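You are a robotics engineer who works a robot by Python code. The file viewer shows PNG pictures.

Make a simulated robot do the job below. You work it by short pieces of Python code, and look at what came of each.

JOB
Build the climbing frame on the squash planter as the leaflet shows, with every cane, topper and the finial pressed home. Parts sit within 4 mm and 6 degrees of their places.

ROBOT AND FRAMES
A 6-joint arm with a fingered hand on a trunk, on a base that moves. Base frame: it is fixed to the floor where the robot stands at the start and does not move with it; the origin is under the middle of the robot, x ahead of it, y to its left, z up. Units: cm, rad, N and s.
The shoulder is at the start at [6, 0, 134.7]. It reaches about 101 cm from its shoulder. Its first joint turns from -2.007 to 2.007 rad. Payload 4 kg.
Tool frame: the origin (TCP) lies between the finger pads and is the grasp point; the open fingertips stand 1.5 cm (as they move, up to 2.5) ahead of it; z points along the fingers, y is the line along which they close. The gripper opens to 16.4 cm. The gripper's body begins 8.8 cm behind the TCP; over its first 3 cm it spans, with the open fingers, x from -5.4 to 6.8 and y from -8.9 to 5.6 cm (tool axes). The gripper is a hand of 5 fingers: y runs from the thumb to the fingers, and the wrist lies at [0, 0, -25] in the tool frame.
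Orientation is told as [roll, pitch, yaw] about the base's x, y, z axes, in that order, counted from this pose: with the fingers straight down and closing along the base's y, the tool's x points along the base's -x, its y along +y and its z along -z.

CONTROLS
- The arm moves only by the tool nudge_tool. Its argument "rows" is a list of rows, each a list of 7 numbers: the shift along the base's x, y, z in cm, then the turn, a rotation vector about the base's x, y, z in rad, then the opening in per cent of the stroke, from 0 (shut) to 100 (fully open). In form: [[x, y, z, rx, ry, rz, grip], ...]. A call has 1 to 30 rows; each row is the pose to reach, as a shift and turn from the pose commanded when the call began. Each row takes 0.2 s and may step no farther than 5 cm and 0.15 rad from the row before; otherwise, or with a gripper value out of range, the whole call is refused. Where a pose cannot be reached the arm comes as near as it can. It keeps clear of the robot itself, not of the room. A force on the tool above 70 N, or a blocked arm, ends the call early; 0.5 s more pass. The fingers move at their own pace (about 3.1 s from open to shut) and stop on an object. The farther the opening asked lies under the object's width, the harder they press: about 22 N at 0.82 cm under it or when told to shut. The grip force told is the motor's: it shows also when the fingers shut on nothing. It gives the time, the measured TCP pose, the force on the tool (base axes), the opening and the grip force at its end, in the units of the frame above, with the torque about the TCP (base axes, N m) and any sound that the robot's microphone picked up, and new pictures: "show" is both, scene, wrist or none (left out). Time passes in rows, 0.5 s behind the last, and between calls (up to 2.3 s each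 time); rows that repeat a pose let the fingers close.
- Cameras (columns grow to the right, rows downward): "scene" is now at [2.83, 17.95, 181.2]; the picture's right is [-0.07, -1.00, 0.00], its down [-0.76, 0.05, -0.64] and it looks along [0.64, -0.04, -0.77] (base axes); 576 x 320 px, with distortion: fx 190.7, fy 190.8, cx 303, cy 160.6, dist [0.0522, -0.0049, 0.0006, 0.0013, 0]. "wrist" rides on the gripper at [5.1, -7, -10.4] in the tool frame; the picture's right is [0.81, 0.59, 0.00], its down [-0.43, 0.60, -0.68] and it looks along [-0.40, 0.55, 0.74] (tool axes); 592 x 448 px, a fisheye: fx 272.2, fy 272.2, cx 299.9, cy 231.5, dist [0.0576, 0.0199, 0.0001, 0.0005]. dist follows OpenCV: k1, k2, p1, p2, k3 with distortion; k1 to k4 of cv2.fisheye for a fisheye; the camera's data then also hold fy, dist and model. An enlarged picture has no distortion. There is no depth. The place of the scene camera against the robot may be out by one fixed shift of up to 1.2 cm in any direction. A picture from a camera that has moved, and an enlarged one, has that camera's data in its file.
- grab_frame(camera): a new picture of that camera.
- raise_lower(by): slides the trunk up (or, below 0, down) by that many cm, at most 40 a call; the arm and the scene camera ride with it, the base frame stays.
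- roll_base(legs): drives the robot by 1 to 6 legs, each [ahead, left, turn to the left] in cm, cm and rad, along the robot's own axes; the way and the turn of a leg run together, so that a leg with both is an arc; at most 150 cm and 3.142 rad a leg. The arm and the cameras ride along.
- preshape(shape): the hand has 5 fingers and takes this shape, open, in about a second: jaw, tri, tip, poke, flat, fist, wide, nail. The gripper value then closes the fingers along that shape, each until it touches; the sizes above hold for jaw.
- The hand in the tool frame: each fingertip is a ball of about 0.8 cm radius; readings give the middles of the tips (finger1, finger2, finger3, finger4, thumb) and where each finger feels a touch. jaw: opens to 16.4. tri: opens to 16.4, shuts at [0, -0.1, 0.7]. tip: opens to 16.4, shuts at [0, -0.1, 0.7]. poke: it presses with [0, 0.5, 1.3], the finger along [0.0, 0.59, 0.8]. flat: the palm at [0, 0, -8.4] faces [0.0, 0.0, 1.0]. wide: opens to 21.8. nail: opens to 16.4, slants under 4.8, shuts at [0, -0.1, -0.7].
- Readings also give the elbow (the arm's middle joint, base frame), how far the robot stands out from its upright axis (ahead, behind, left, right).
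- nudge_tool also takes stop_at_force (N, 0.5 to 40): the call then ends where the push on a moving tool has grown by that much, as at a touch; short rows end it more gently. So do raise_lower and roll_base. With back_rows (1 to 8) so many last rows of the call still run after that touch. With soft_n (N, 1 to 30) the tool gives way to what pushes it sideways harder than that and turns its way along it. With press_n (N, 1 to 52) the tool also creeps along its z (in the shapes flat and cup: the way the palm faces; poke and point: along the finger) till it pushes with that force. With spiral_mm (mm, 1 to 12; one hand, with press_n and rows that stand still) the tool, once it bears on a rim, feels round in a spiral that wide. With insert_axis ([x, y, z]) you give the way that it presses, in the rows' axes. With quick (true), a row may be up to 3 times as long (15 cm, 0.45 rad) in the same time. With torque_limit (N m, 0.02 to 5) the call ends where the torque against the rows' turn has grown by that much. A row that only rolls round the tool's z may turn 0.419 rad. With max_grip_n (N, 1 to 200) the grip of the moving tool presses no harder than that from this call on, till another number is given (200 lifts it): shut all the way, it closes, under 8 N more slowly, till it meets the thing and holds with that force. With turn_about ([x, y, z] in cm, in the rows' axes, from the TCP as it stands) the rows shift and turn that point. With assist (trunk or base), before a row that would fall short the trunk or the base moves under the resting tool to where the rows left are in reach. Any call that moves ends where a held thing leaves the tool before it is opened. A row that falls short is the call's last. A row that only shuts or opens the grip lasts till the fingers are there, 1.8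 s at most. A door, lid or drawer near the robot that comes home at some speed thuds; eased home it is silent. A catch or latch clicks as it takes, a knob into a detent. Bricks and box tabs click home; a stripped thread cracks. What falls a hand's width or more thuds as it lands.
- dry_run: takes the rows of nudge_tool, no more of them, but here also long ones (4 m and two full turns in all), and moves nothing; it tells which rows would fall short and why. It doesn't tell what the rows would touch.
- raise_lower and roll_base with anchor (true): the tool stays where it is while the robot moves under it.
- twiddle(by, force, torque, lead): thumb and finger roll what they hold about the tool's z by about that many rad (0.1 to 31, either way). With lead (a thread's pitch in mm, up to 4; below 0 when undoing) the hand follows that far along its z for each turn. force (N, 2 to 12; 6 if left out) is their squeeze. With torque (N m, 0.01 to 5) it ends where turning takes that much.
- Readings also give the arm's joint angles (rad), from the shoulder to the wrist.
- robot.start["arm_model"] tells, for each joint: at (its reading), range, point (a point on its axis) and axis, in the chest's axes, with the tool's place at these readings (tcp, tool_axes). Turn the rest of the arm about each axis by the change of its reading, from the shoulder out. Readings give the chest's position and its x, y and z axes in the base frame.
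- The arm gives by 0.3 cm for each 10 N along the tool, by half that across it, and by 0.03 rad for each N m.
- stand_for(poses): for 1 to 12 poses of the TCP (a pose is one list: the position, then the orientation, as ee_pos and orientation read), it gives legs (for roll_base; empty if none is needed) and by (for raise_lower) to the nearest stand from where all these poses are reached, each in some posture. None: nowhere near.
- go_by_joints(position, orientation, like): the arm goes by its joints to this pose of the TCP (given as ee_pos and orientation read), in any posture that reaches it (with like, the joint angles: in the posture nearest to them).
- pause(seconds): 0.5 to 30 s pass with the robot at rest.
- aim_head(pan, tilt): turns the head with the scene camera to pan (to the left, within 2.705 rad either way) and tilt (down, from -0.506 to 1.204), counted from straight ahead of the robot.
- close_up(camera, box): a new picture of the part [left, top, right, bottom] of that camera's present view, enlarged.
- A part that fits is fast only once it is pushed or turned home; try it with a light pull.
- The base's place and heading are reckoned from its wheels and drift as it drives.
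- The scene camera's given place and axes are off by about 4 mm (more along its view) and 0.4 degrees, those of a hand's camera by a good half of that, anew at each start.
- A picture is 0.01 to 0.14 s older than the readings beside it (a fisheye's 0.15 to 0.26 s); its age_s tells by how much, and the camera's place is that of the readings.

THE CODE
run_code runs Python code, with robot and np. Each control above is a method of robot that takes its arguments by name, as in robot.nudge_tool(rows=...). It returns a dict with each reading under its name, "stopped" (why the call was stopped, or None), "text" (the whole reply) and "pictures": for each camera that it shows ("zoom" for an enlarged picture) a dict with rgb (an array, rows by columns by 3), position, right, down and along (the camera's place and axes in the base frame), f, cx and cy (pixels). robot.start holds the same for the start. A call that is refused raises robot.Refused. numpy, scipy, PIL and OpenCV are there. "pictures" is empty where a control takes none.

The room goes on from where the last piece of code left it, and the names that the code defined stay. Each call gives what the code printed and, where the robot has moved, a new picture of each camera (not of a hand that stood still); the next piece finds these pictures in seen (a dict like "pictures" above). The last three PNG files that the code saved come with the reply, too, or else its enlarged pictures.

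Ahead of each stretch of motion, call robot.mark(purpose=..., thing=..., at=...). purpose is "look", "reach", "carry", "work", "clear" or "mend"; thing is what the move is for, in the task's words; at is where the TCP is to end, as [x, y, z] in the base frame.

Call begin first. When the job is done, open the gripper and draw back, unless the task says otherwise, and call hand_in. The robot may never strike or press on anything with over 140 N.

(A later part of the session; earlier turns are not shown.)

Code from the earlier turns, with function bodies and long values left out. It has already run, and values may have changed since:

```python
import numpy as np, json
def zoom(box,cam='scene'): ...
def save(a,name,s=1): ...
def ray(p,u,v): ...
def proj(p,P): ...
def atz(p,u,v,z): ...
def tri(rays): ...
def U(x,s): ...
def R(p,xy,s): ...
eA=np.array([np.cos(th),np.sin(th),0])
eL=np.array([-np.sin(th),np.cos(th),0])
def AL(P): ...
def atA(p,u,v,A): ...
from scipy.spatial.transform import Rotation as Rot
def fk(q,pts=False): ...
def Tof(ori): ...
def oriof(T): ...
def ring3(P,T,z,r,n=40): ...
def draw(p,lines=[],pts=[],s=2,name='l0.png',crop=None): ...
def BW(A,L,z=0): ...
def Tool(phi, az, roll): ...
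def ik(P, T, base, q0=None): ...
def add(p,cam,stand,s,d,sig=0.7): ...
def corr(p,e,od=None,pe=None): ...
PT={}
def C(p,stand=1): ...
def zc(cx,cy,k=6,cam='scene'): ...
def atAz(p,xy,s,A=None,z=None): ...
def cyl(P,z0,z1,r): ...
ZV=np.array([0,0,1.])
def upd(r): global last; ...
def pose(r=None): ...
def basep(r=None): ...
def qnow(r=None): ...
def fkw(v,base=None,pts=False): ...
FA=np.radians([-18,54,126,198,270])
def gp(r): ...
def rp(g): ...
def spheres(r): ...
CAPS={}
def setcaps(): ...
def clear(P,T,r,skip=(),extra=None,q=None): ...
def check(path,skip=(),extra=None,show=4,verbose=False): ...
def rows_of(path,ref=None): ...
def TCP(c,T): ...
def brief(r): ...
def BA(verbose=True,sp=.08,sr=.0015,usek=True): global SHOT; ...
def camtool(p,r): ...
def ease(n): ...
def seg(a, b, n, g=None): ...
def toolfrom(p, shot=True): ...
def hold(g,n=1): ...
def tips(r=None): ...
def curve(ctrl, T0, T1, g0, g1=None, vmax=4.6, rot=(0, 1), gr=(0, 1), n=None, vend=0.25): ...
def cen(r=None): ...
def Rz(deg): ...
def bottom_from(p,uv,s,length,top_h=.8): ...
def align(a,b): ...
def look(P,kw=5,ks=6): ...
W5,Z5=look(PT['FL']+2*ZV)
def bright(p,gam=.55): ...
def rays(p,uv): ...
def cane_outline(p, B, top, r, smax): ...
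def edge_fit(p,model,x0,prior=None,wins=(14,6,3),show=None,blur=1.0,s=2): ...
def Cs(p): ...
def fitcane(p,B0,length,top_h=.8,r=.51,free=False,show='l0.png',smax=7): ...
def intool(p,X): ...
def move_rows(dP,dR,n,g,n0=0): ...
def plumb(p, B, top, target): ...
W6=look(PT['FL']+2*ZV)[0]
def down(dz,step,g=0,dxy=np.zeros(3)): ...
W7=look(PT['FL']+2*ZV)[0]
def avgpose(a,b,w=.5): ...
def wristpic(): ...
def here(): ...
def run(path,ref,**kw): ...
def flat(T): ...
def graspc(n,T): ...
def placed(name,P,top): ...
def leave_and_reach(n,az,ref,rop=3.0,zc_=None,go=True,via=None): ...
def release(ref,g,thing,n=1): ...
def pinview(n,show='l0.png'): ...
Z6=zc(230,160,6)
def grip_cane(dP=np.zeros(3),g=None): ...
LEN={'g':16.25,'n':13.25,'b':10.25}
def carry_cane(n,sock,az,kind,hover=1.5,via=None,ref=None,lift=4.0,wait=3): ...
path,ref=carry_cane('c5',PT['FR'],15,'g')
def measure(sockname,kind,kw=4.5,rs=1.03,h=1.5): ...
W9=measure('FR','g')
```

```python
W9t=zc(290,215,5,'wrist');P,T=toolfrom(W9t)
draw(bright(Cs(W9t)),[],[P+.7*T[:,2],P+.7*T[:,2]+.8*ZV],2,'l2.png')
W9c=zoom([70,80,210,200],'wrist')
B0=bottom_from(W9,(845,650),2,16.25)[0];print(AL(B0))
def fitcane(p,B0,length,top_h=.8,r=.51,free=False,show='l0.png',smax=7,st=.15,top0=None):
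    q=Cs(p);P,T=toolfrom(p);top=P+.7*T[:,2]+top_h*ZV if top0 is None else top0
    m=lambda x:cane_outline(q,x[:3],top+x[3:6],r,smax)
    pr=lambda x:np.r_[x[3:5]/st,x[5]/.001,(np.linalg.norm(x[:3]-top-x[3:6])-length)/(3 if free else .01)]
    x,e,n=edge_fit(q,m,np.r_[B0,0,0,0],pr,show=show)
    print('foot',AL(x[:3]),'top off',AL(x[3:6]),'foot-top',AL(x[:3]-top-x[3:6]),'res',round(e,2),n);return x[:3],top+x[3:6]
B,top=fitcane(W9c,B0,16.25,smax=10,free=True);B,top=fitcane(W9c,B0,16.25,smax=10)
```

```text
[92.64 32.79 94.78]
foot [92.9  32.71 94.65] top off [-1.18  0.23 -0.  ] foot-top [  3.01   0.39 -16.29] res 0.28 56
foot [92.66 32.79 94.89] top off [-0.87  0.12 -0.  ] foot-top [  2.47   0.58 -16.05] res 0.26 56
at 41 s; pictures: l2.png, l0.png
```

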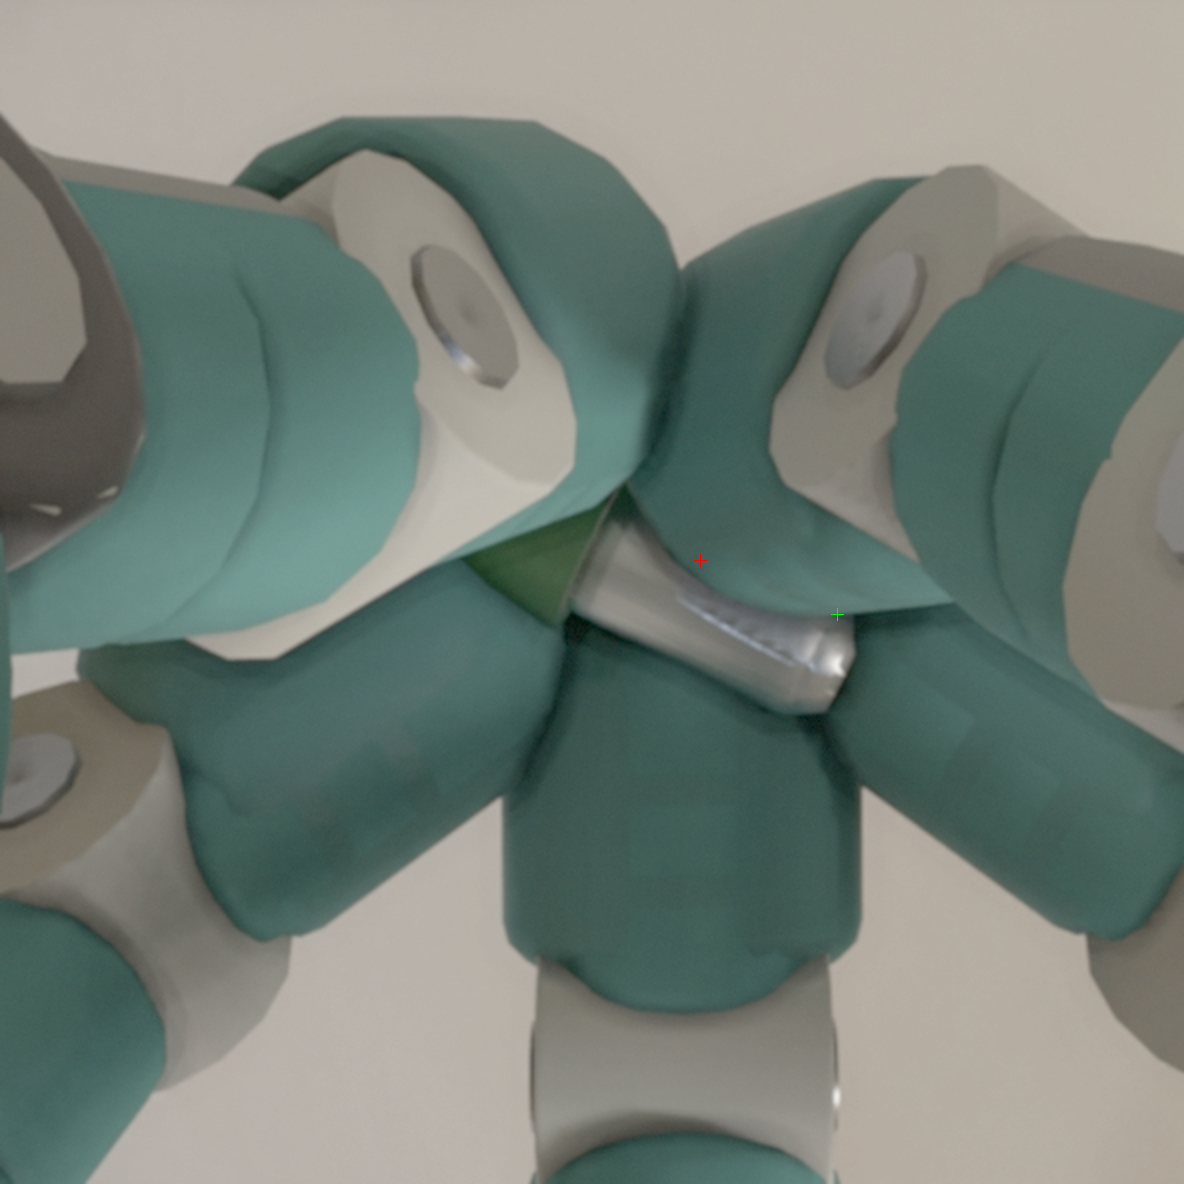

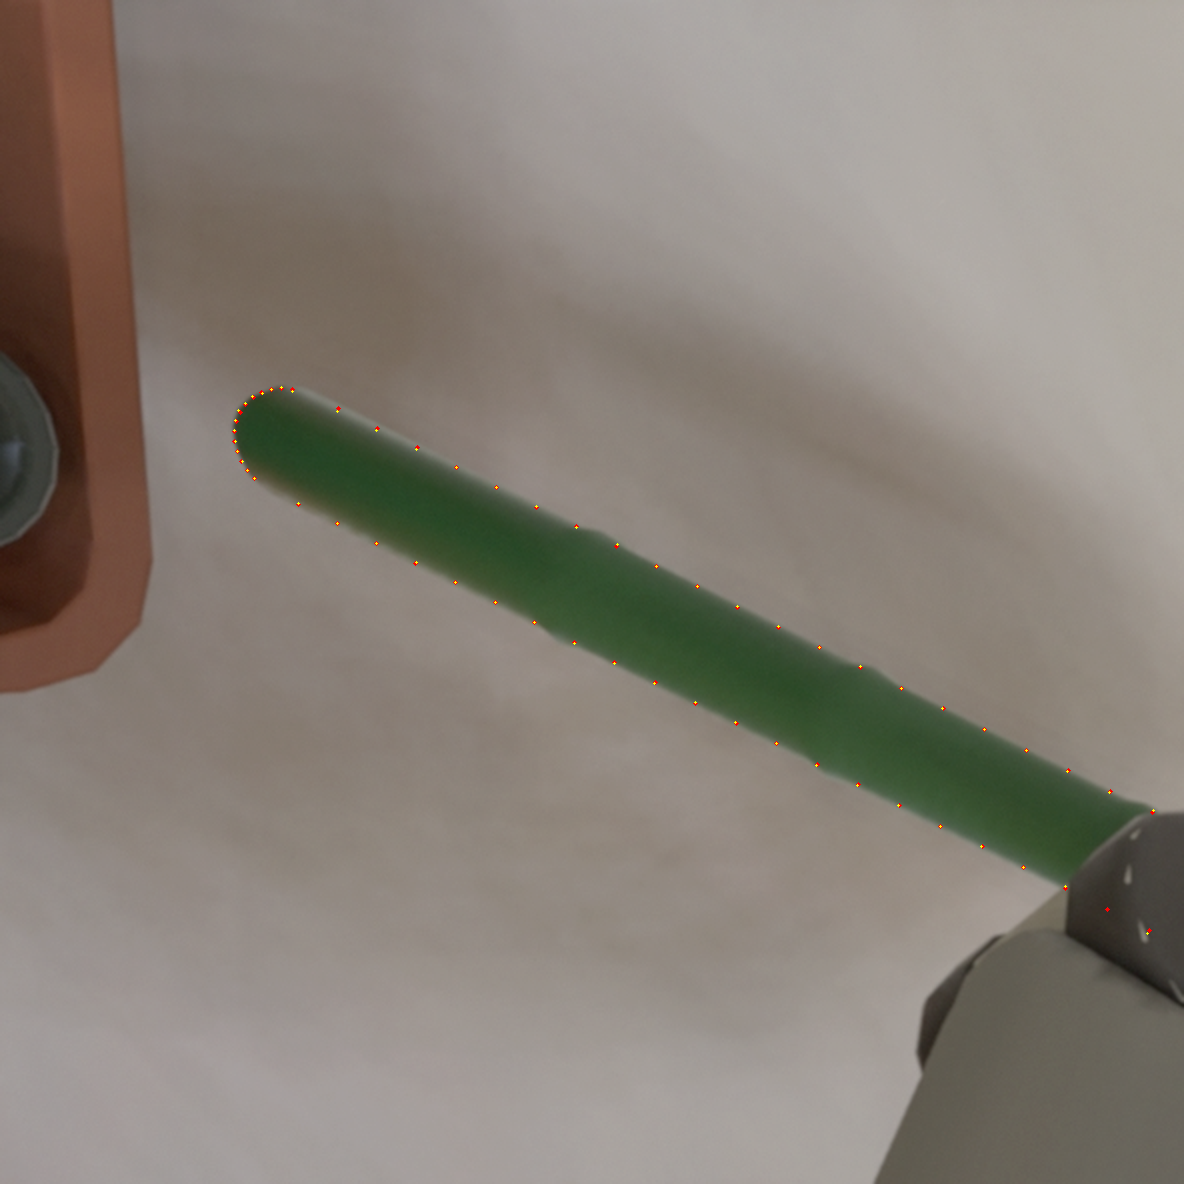

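```python
def top_from(p,xy,s):
    P,T=toolfrom(p);o,d=R(Cs(p),xy,s);n=T@np.array([-np.sin(FA[1]),np.cos(FA[1]),0]);t=((P-o)@n)/(d@n);X=o+t*d
    print('top from tips centre',AL(X-P-.7*T[:,2]));return X
def sock_from(p,n,xy,s):
    X=atz(Cs(p),U(xy[0],s),U(xy[1],s),PT[n][2]);print('socket seen - map',AL(X-PT[n]));return X
tp=top_from(W9t,(836,690),2)
B,top=fitcane(W9c,B,16.25,smax=9,top0=tp,st=.05,show=None);fitcane(W9c,B,16.25,smax=9,top0=tp,st=.05,show=None,free=True)
add(W9,'w',1,2,dict(FR=(591,649)),1.5)
Sx=sock_from(W9,'FR',(591,649),2)
dP,dR=plumb(W9c,B,top,(Sx+PT['FR'])/2+.7*ZV);print(AL(dP),np.degrees(np.linalg.norm(Rot.from_matrix(dR).as_rotvec())))
r=upd(robot.nudge_tool(rows=move_rows(dP,dR,3,0)));brief(r);tips()
W9t=zc(290,215,5,'wrist');P,T=toolfrom(W9t);draw(bright(Cs(W9t)),[],[P+.7*T[:,2],P+.7*T[:,2]+.8*ZV],2,'l2.png')
W9=measure('FR','g');W9c=zoom([70,80,210,200],'wrist')
```

```text
top from tips centre [-0.62 -0.16  0.89]
foot [92.61 32.8  94.94] top off [ 0.04  0.15 -0.  ] foot-top [  2.11   0.73 -16.1 ] res 0.26 58
foot [92.69 32.78 94.85] top off [0.05 0.15 0.  ] foot-top [  2.19   0.7  -16.18] res 0.29 58
socket seen - map [-0.02 -0.09  0.  ]
[ 0.53 -0.04 -1.03] 7.898693419061886
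t 42.4 stopped None tipsC [ 91.7   31.99 108.93] F(A,L,z) [ 0.05 -0.13 -0.5 ] w 1.76 gf 15.2 q [-0.63  0.79  1.69  0.59 -0.65  0.25]
    touch: [[0.34, -0.12, 0.51], [0.45, 0.82, 0.44], [-0.29, 0.4, 0.48], [-1.23, -0.67, 0.65], [-0.37, -1.37, 0.64]]
    joints allow a turn about the tool's z of: [2.793, -3.142]
r [0.96 1.5  0.92 1.62 1.57] rel(A,L,z) [array([-0.25,  0.89,  0.28]), array([0.22, 0.07, 1.5 ]), array([ 0.23, -0.85,  0.26]), array([-0.32, -1.14, -1.13]), array([-0.82,  0.68, -1.17])]
at 42 s; pictures: scene, wrist, l2.png, l1.png
```

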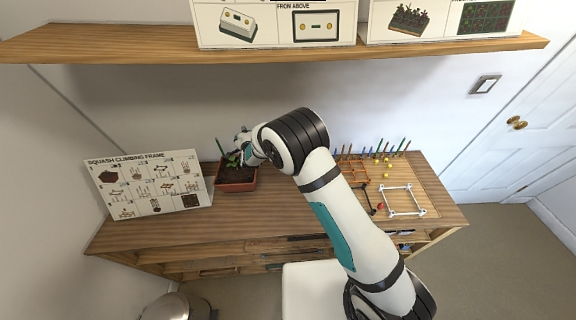

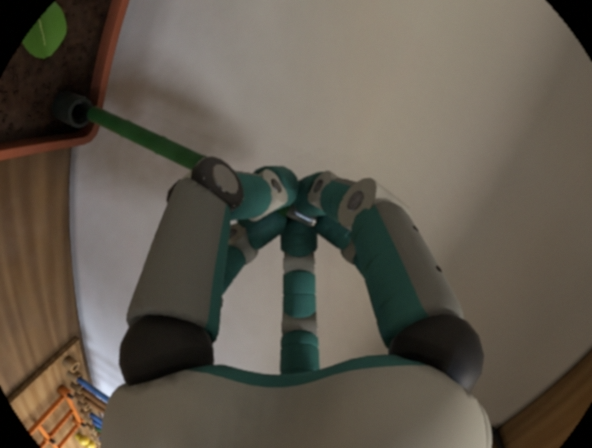

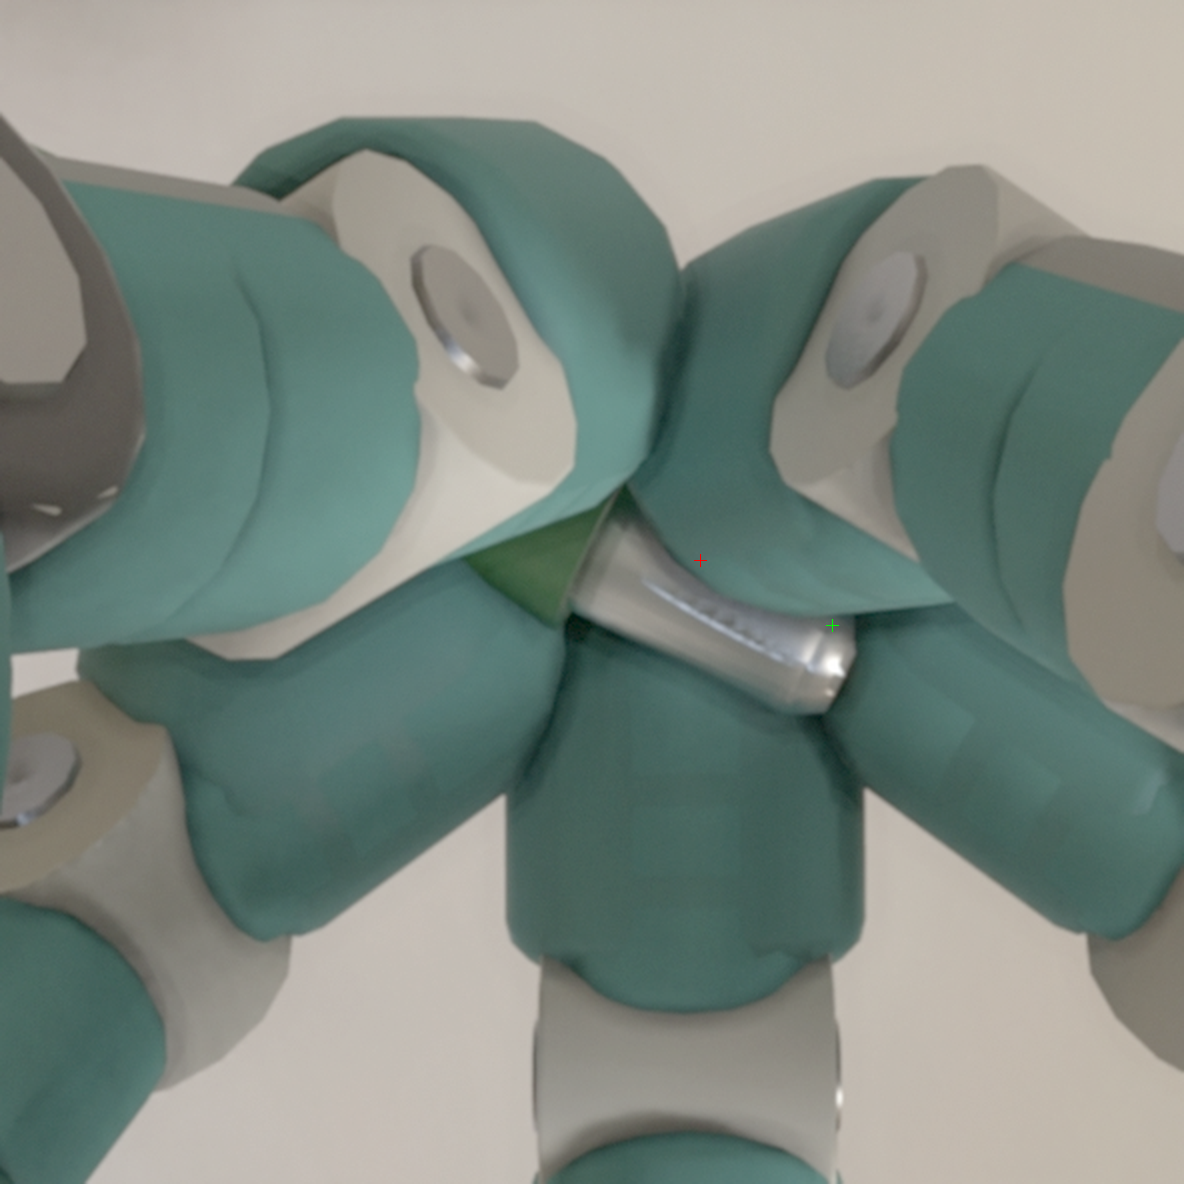

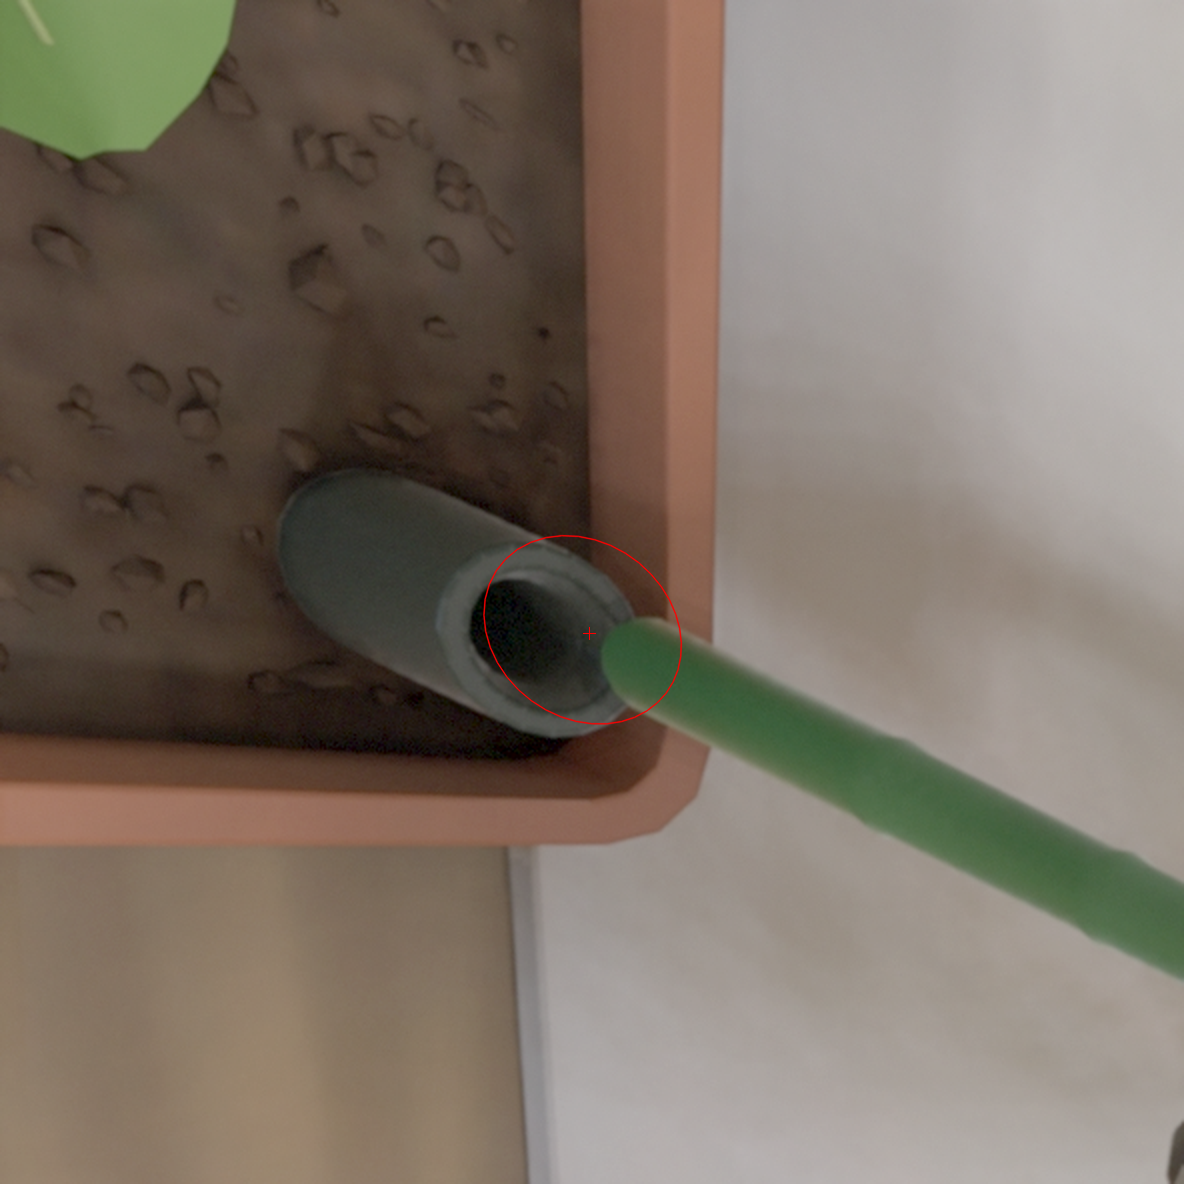

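```python
def circle_outline(c,r,n=36):
    a=np.linspace(0,2*np.pi,n,endpoint=False);u=np.stack([np.cos(a),np.sin(a),0*a],1);return c+r*u,u
def fitsock(p,S0,r=1.03,hgt=1.8,sz=.15,show=None,freer=False,xy=None):
    # a socket's outline: top rim all round, and its two sides
    q=Cs(p);c0=S0 if xy is None else atz(q,U(xy[0],2),U(xy[1],2),S0[2])
    def m(x):
        rr=x[3] if freer else r
        X,N=circle_outline(x[:3],rr);v=x[:3]-q['position'];n=np.cross(ZV,v);n/=np.linalg.norm(n)
        s=np.linspace(.2,hgt-.1,6)
        return np.r_[X,[x[:3]-ZV*t+sg*n*rr for sg in(1,-1) for t in s]],np.r_[N,[sg*n for sg in(1,-1) for t in s]]
    x,e,n=edge_fit(q,m,np.r_[c0,r],lambda x:np.r_[(x[2]-S0[2])/(.001 if freer else sz),(x[3]-r)/(1 if freer else .01)],wins=(6,4,2.5),show=show)
    print('socket seen - map',AL(x[:3]-S0),'r',x[3].round(3),'res',round(e,2));return x[:3]
for p,n,xy in [(W5,'FL',(603,611)),(W6,'FL',(540,610)),(W7,'FL',(490,585))]: fitsock(p,PT[n],freer=True,xy=xy)
fitsock(W9,PT['FR'],freer=True,xy=(544,643))
Sx=fitsock(W9,PT['FR'],r=1.05,xy=(544,643),show='l1.png')
tp=top_from(W9t,(836,690),2)
B,top=fitcane(W9c,bottom_from(W9,(640,660),2,16.25)[0],16.25,smax=9,top0=tp,st=.05);print('foot-socket',AL(B-Sx),intool(W9c,B))
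print(AL(toolfrom(W9)[0]-pose()[0]),Rot.from_matrix(toolfrom(W9)[1]@pose()[1].T).as_rotvec().round(4).tolist())
```

```text
socket seen - map [ 0.06  0.01 -0.  ] r 1.054 res 0.22
socket seen - map [ 0.04  0.06 -0.  ] r 1.031 res 0.26
socket seen - map [-0.01  0.08 -0.  ] r 1.053 res 0.31
socket seen - map [-0.42 -0.18 -0.  ] r 1.043 res 0.38
socket seen - map [-0.34 -0.21 -0.1 ] r 1.05 res 0.43
top from tips centre [-0.5  -0.13  0.97]
foot [91.27 32.04 93.67] top off [0.05 0.15 0.  ] foot-top [  0.14   0.1  -16.25] res 0.25 58
foot-socket [0.47 0.14 0.75] [ -8.29 -11.99   5.28]
[-0.13 -0.06  0.02] [0.0042, -0.0013, -0.0012]
at 42 s; pictures: l1.png, l0.png
```

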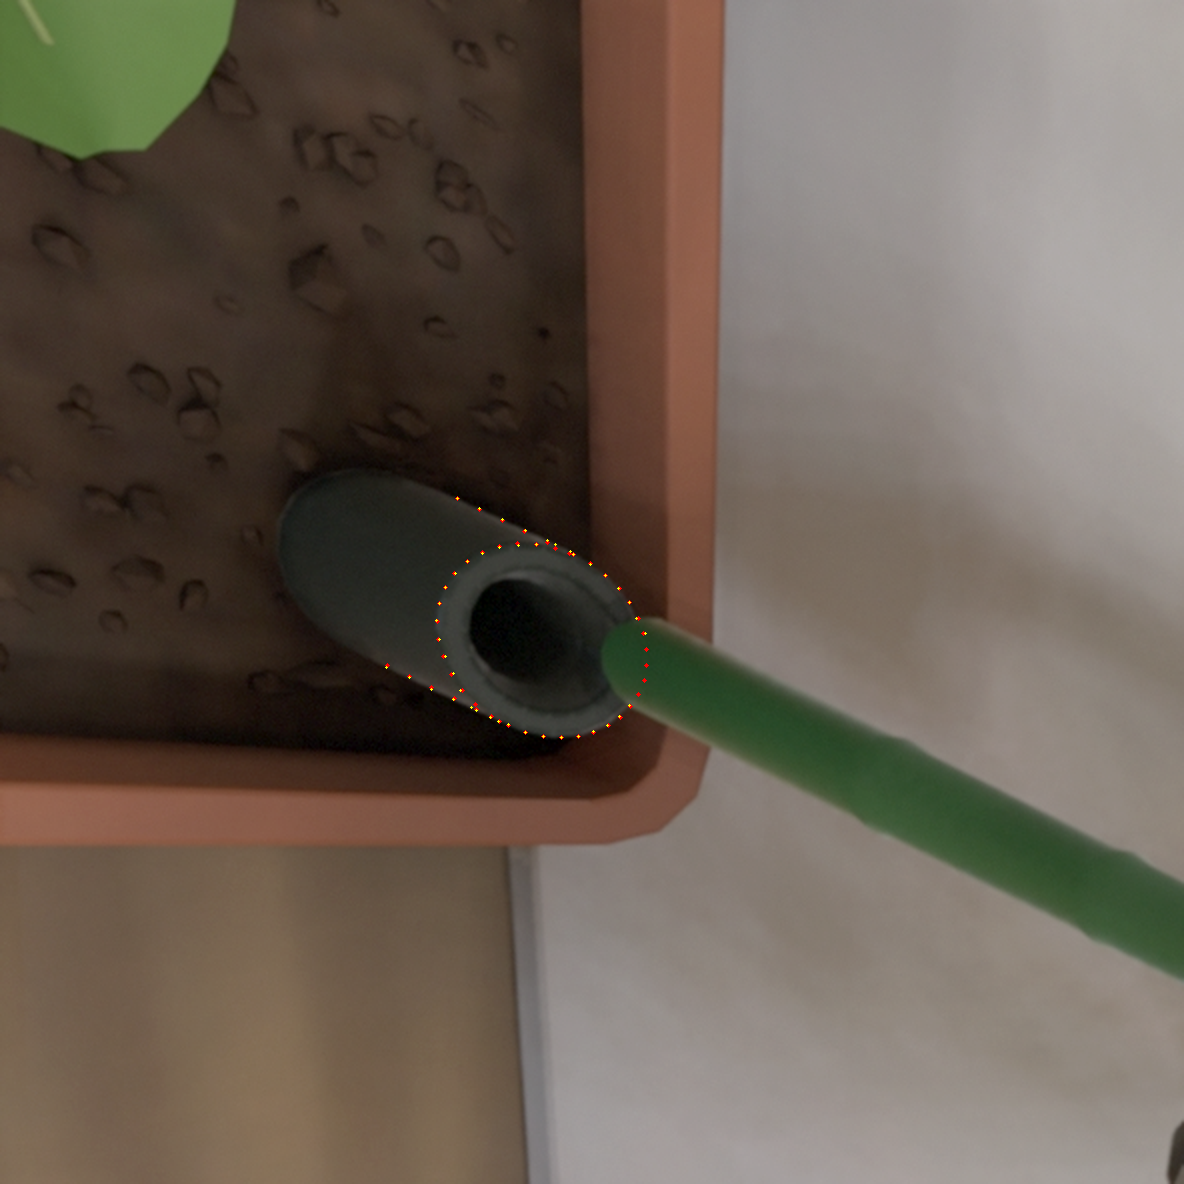

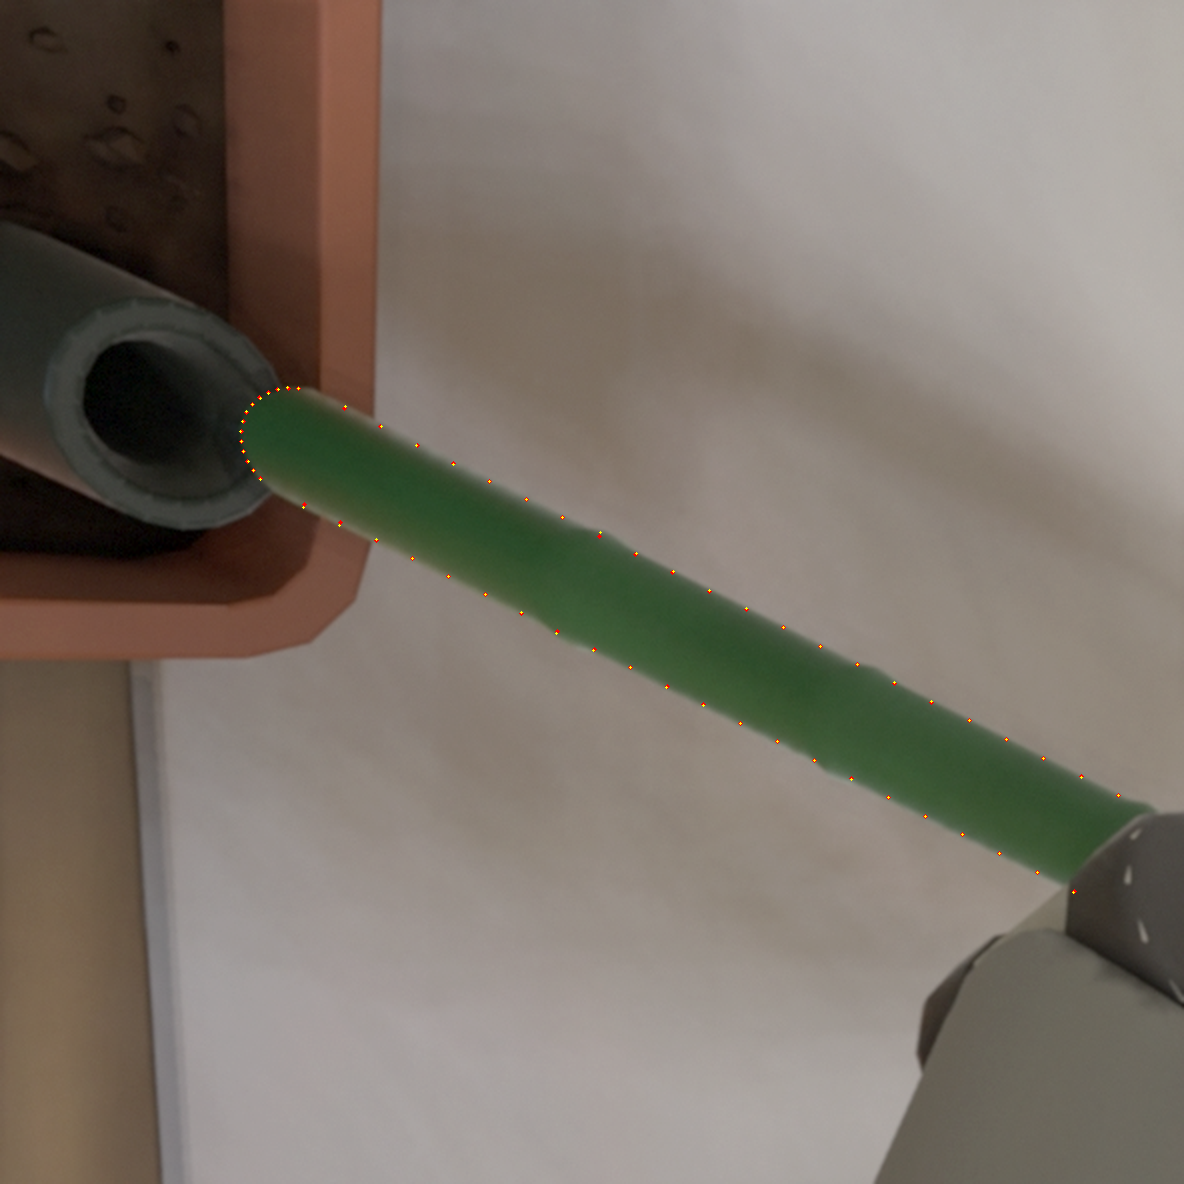

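```python
def insert(dP,dR,h,depth=1.6,F=6,g=0,step=.45):
    # dP,dR: correction with the foot still h above the mouth; then straight down
    rv=Rot.from_matrix(dR).as_rotvec();n=max(1,int(np.ceil(max(np.linalg.norm(dP)/.6,np.linalg.norm(rv)/.05))))
    rows=[[float(x) for x in np.r_[dP*(i+1)/n,rv*(i+1)/n,g]] for i in range(n)]
    tot=h+depth+1.1;m=int(np.ceil(tot/step))
    rows+=[[float(x) for x in np.r_[dP-ZV*tot*(i+1)/m,rv,g]] for i in range(m)]
    z0=cen()[2]+dP[2];r=upd(robot.nudge_tool(rows=rows,stop_at_force=F));brief(r);print('depth about',round(z0-cen()[2]-h,2));return 'snap' in r['text']
ok=insert(BW(-.4,-.14),np.eye(3),.8);tips()
W9=measure('FR','g')
```

```text
t 43.8 stopped stopped in row 5: the force on the tool changed by as much as was asked; the commanded pose now lies on the row's line, as far along as the tool got tipsC [ 91.18  32.05 108.36] F(A,L,z) [ 0.23 -0.22  0.3 ] w 1.86 gf 20.9 q [-0.63  0.79  1.7   0.58 -0.67  0.27]
    touch: [[0.31, 0.05, 0.39], [0.5, 0.87, 0.29], [-0.27, 0.37, 0.5], [-1.06, -0.68, 0.45], [-0.27, -1.23, 0.55]]
    joints allow a turn about the tool's z of: [2.618, -3.142]
    stopped in row 5: the force on the tool changed by as much as was asked; the commanded pose now lies on the row's line, as far along as the tool got
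depth about -0.23
r [0.73 1.5  0.92 1.5  1.47] rel(A,L,z) [array([-0.29,  0.63,  0.3 ]), array([0.22, 0.06, 1.5 ]), array([ 0.23, -0.85,  0.25]), array([-0.39, -1.09, -1.01]), array([-0.72,  0.75, -1.05])]
at 44 s; pictures: scene, wrist, l1.png
```

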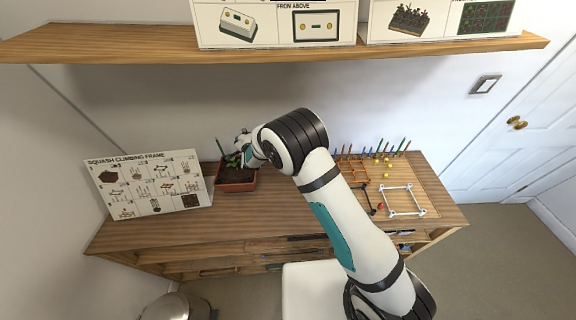

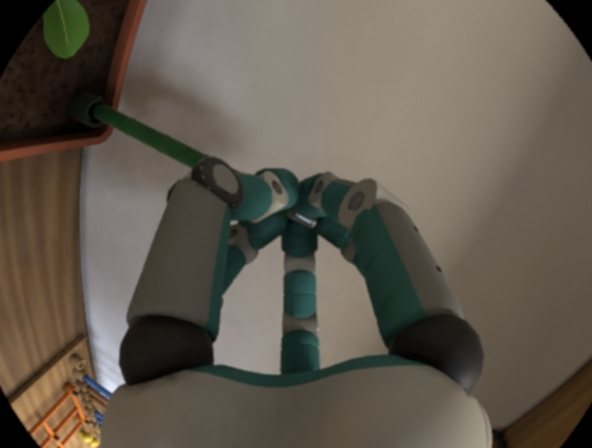

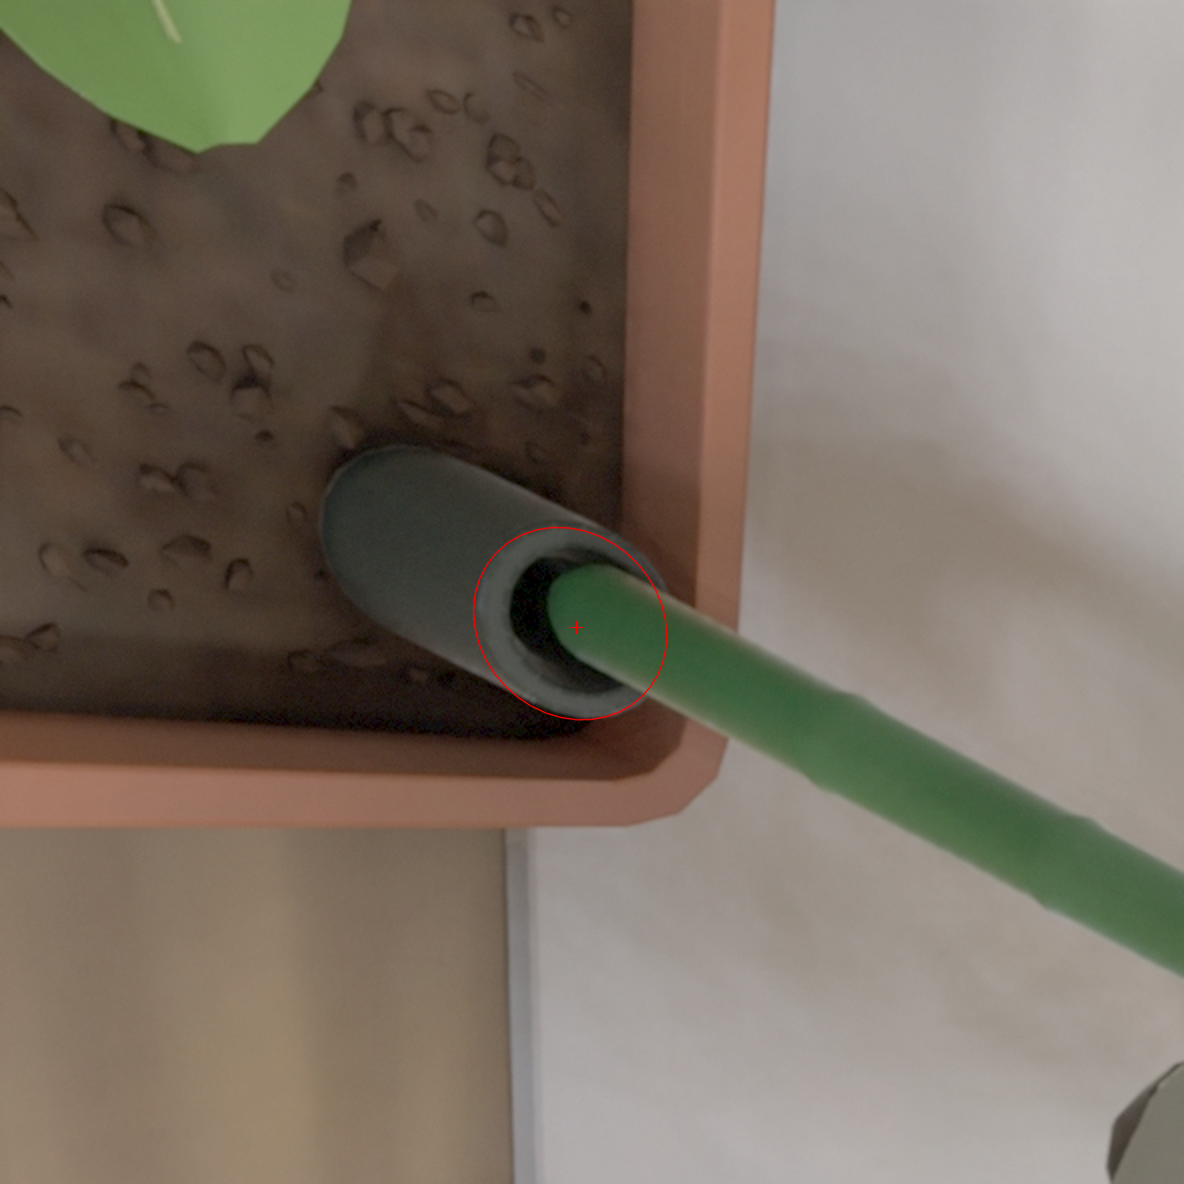

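```python
W9t=zc(290,215,5,'wrist');P,T=toolfrom(W9t);draw(bright(Cs(W9t)),[],[P+.7*T[:,2],P+.7*T[:,2]+.8*ZV],2,'l2.png')
W9c=zoom([65,75,205,195],'wrist')
Sx=fitsock(W9,PT['FR'],r=1.05,xy=(579,624),show=None)
B,top=fitcane(W9c,PT['FR']+.1*ZV+.25*eA,16.25,smax=9,top0=P+.7*T[:,2]+.97*ZV-.6*flat(T),st=.1);print('foot-socket',AL(B-Sx),intool(W9c,B))
B2,_=fitcane(W9c,B,16.25,smax=9,top0=P+.7*T[:,2]+.97*ZV-.6*flat(T),st=.1,free=True,show=None);print('foot-socket',AL(B2-Sx))
draw(bright(Cs(W9)),[ring3(Sx,np.eye(3),0,.75),ring3(Sx,np.eye(3),-.35,.55),ring3(B,np.eye(3),0,.51)],[Sx],4,'l1.png',crop=[800,900,1600,1550])
```

```text
socket seen - map [-0.06  0.11  0.18] r 1.05 res 0.27
foot [91.29 32.32 93.12] top off [-0.02  0.16  0.  ] foot-top [  0.75   0.32 -16.23] res 0.28 57
foot-socket [ 0.21  0.09 -0.08] [ -8.15 -11.89   5.71]
foot [90.88 32.46 93.61] top off [0.1  0.12 0.  ] foot-top [  0.22   0.49 -15.73] res 0.27 56
foot-socket [-0.19  0.24  0.41]
at 44 s; pictures: l2.png, l0.png, l1.png
```

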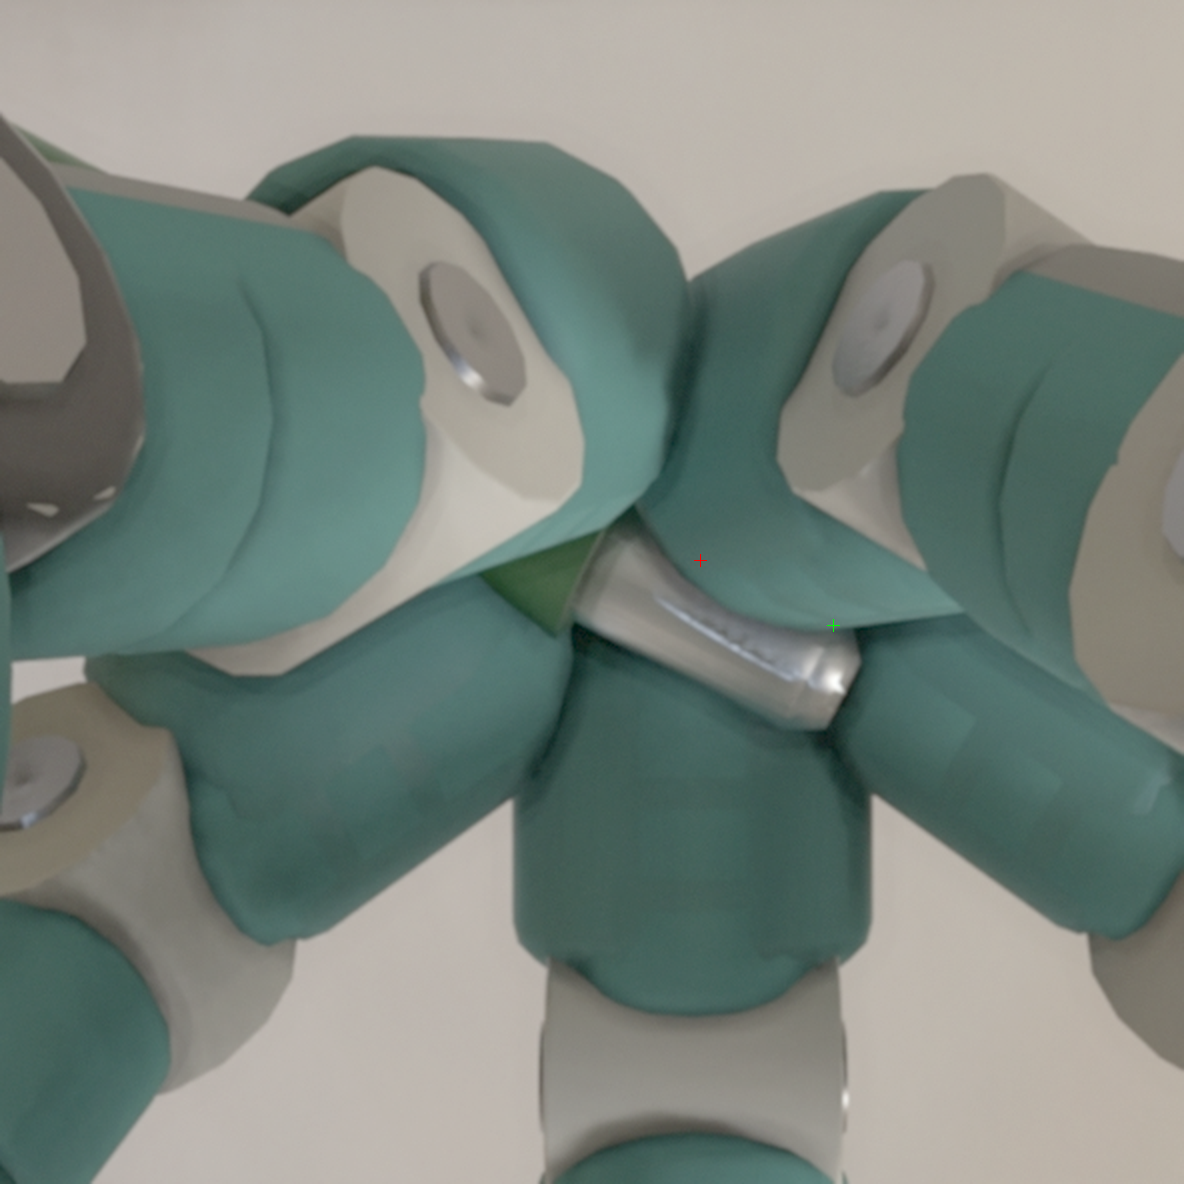

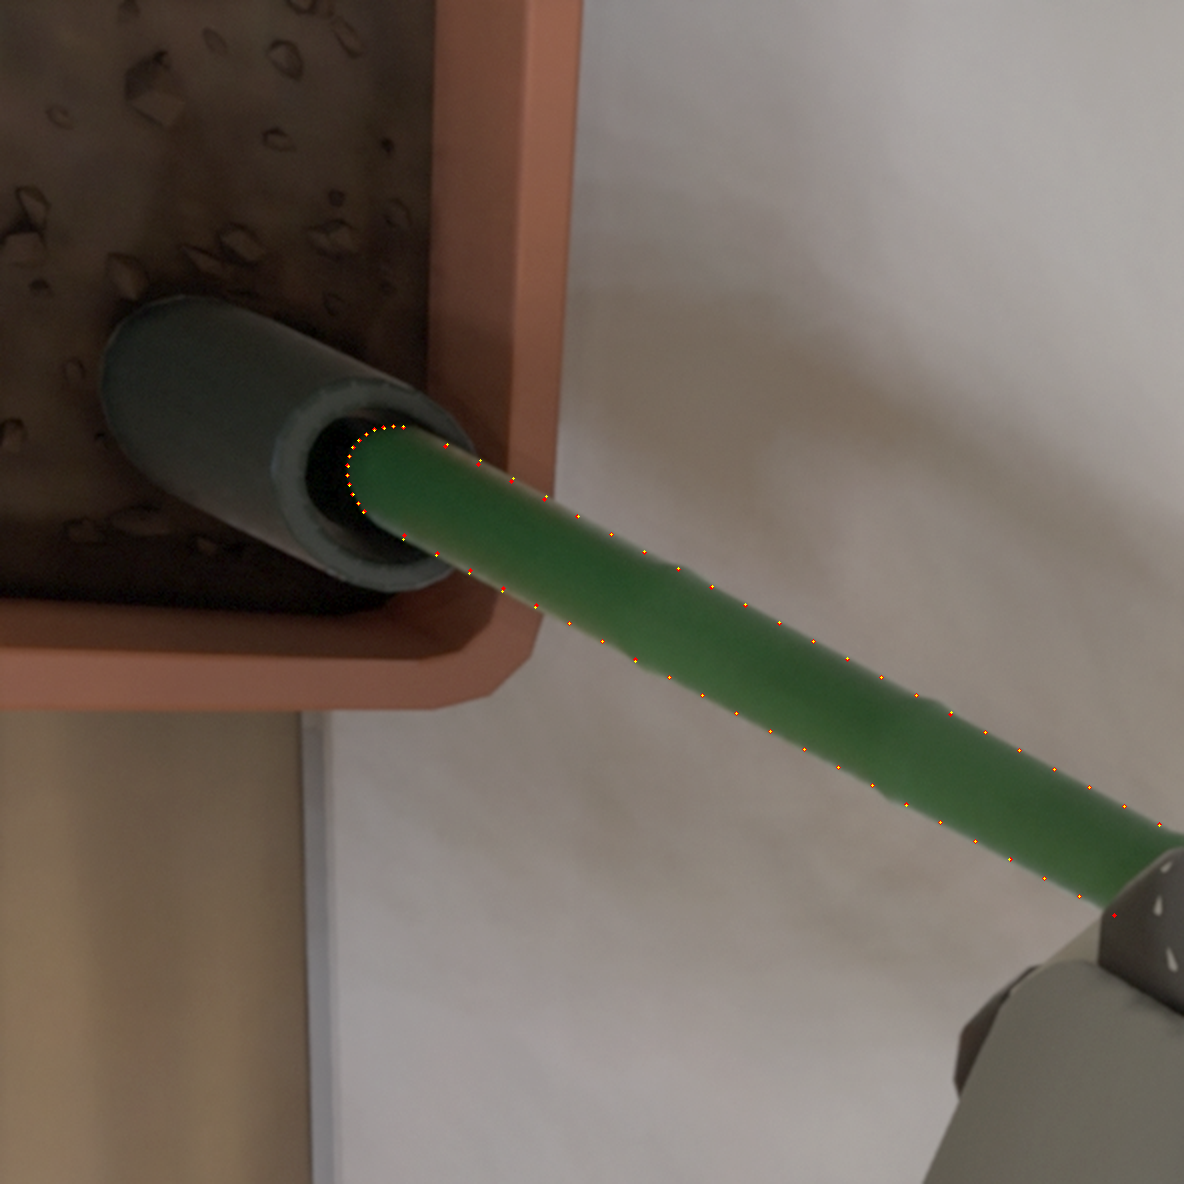

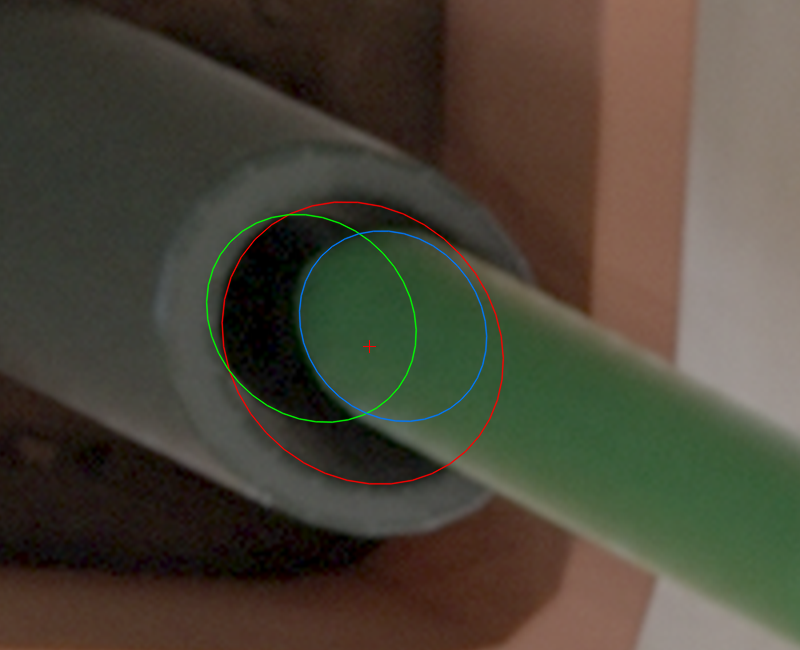

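```python
robot.mark(purpose='mend',thing='green cane',at=(pose()[0]-1.6*ZV).tolist())
Bm=Sx+BW(.2,.12,0)
dP,dR=plumb(W9c,Bm,top,Sx+.25*ZV);print(AL(dP))
r=upd(robot.nudge_tool(rows=move_rows(dP,dR,2,0)));brief(r)
def see_foot(n,kind,toph=.9,topb=.3,rs=1.05,hg=1.8,h=.5,B0=None,box=None,xy=None,top0=None,st=.12):
    S_=PT[n];pw=wristpic();p=zc(*proj(C(pw),S_+1.5*ZV),5,'wrist');P,T=toolfrom(p)
    Sx=fitsock(p,S_,r=rs,hgt=hg,xy=xy,show=None)
    uv=proj(C(pw),S_+h*ZV);pc=zoom([max(0,uv[0]-35),uv[1]-40,min(uv[0]+115,592),uv[1]+80],'wrist')
    tp=P+.7*T[:,2]+toph*ZV-topb*flat(T) if top0 is None else top0
    B,top=fitcane(pc,Sx+h*ZV if B0 is None else B0,LEN[kind],smax=LEN[kind]-7.2,top0=tp,st=st,show='l0.png');print('foot-socket',AL(B-Sx),'in tool',intool(pc,B))
    Xs,_=circle_outline(Sx,rs);uv=proj(Cs(p),Sx)*3
    draw(bright(Cs(p)),[np.r_[Xs,Xs[:1]],ring3(Sx,np.eye(3),0,.75),ring3(B,np.eye(3),0,.51),ring3(np.r_[B[:2],Sx[2]],np.eye(3),0,.51)],[Sx],3,'l1.png',crop=[max(0,int(uv[0]-400)),max(0,int(uv[1]-300)),int(uv[0]+500),int(uv[1]+350)])
    return pc,Sx,B,top
pc,Sx,B,top=see_foot('FR','g',.97,.6,h=.25)
```

```text
[0.5  0.21 0.28]
t 44.7 stopped None tipsC [ 91.83  32.19 108.67] F(A,L,z) [ 0.02 -0.89  0.2 ] w 1.86 gf 15.1 q [-0.62  0.78  1.67  0.65 -0.59  0.19]
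    touch: [[0.38, 0.01, 0.59], [0.43, 0.79, 0.26], [-0.25, 0.38, 0.49], [-1.22, -0.67, 0.51], [-0.37, -1.26, 0.68]]
    joints allow a turn about the tool's z of: [2.793, -3.142]
socket seen - map [-0.04  0.15  0.06] r 1.05 res 0.27
foot [91.05 32.18 93.37] top off [0.06 0.19 0.  ] foot-top [ -0.15  -0.06 -16.25] res 0.25 57
foot-socket [-0.04 -0.08  0.3 ] in tool [ -8.18 -11.92   5.68]
at 45 s; pictures: scene, wrist, l0.png, l1.png
```

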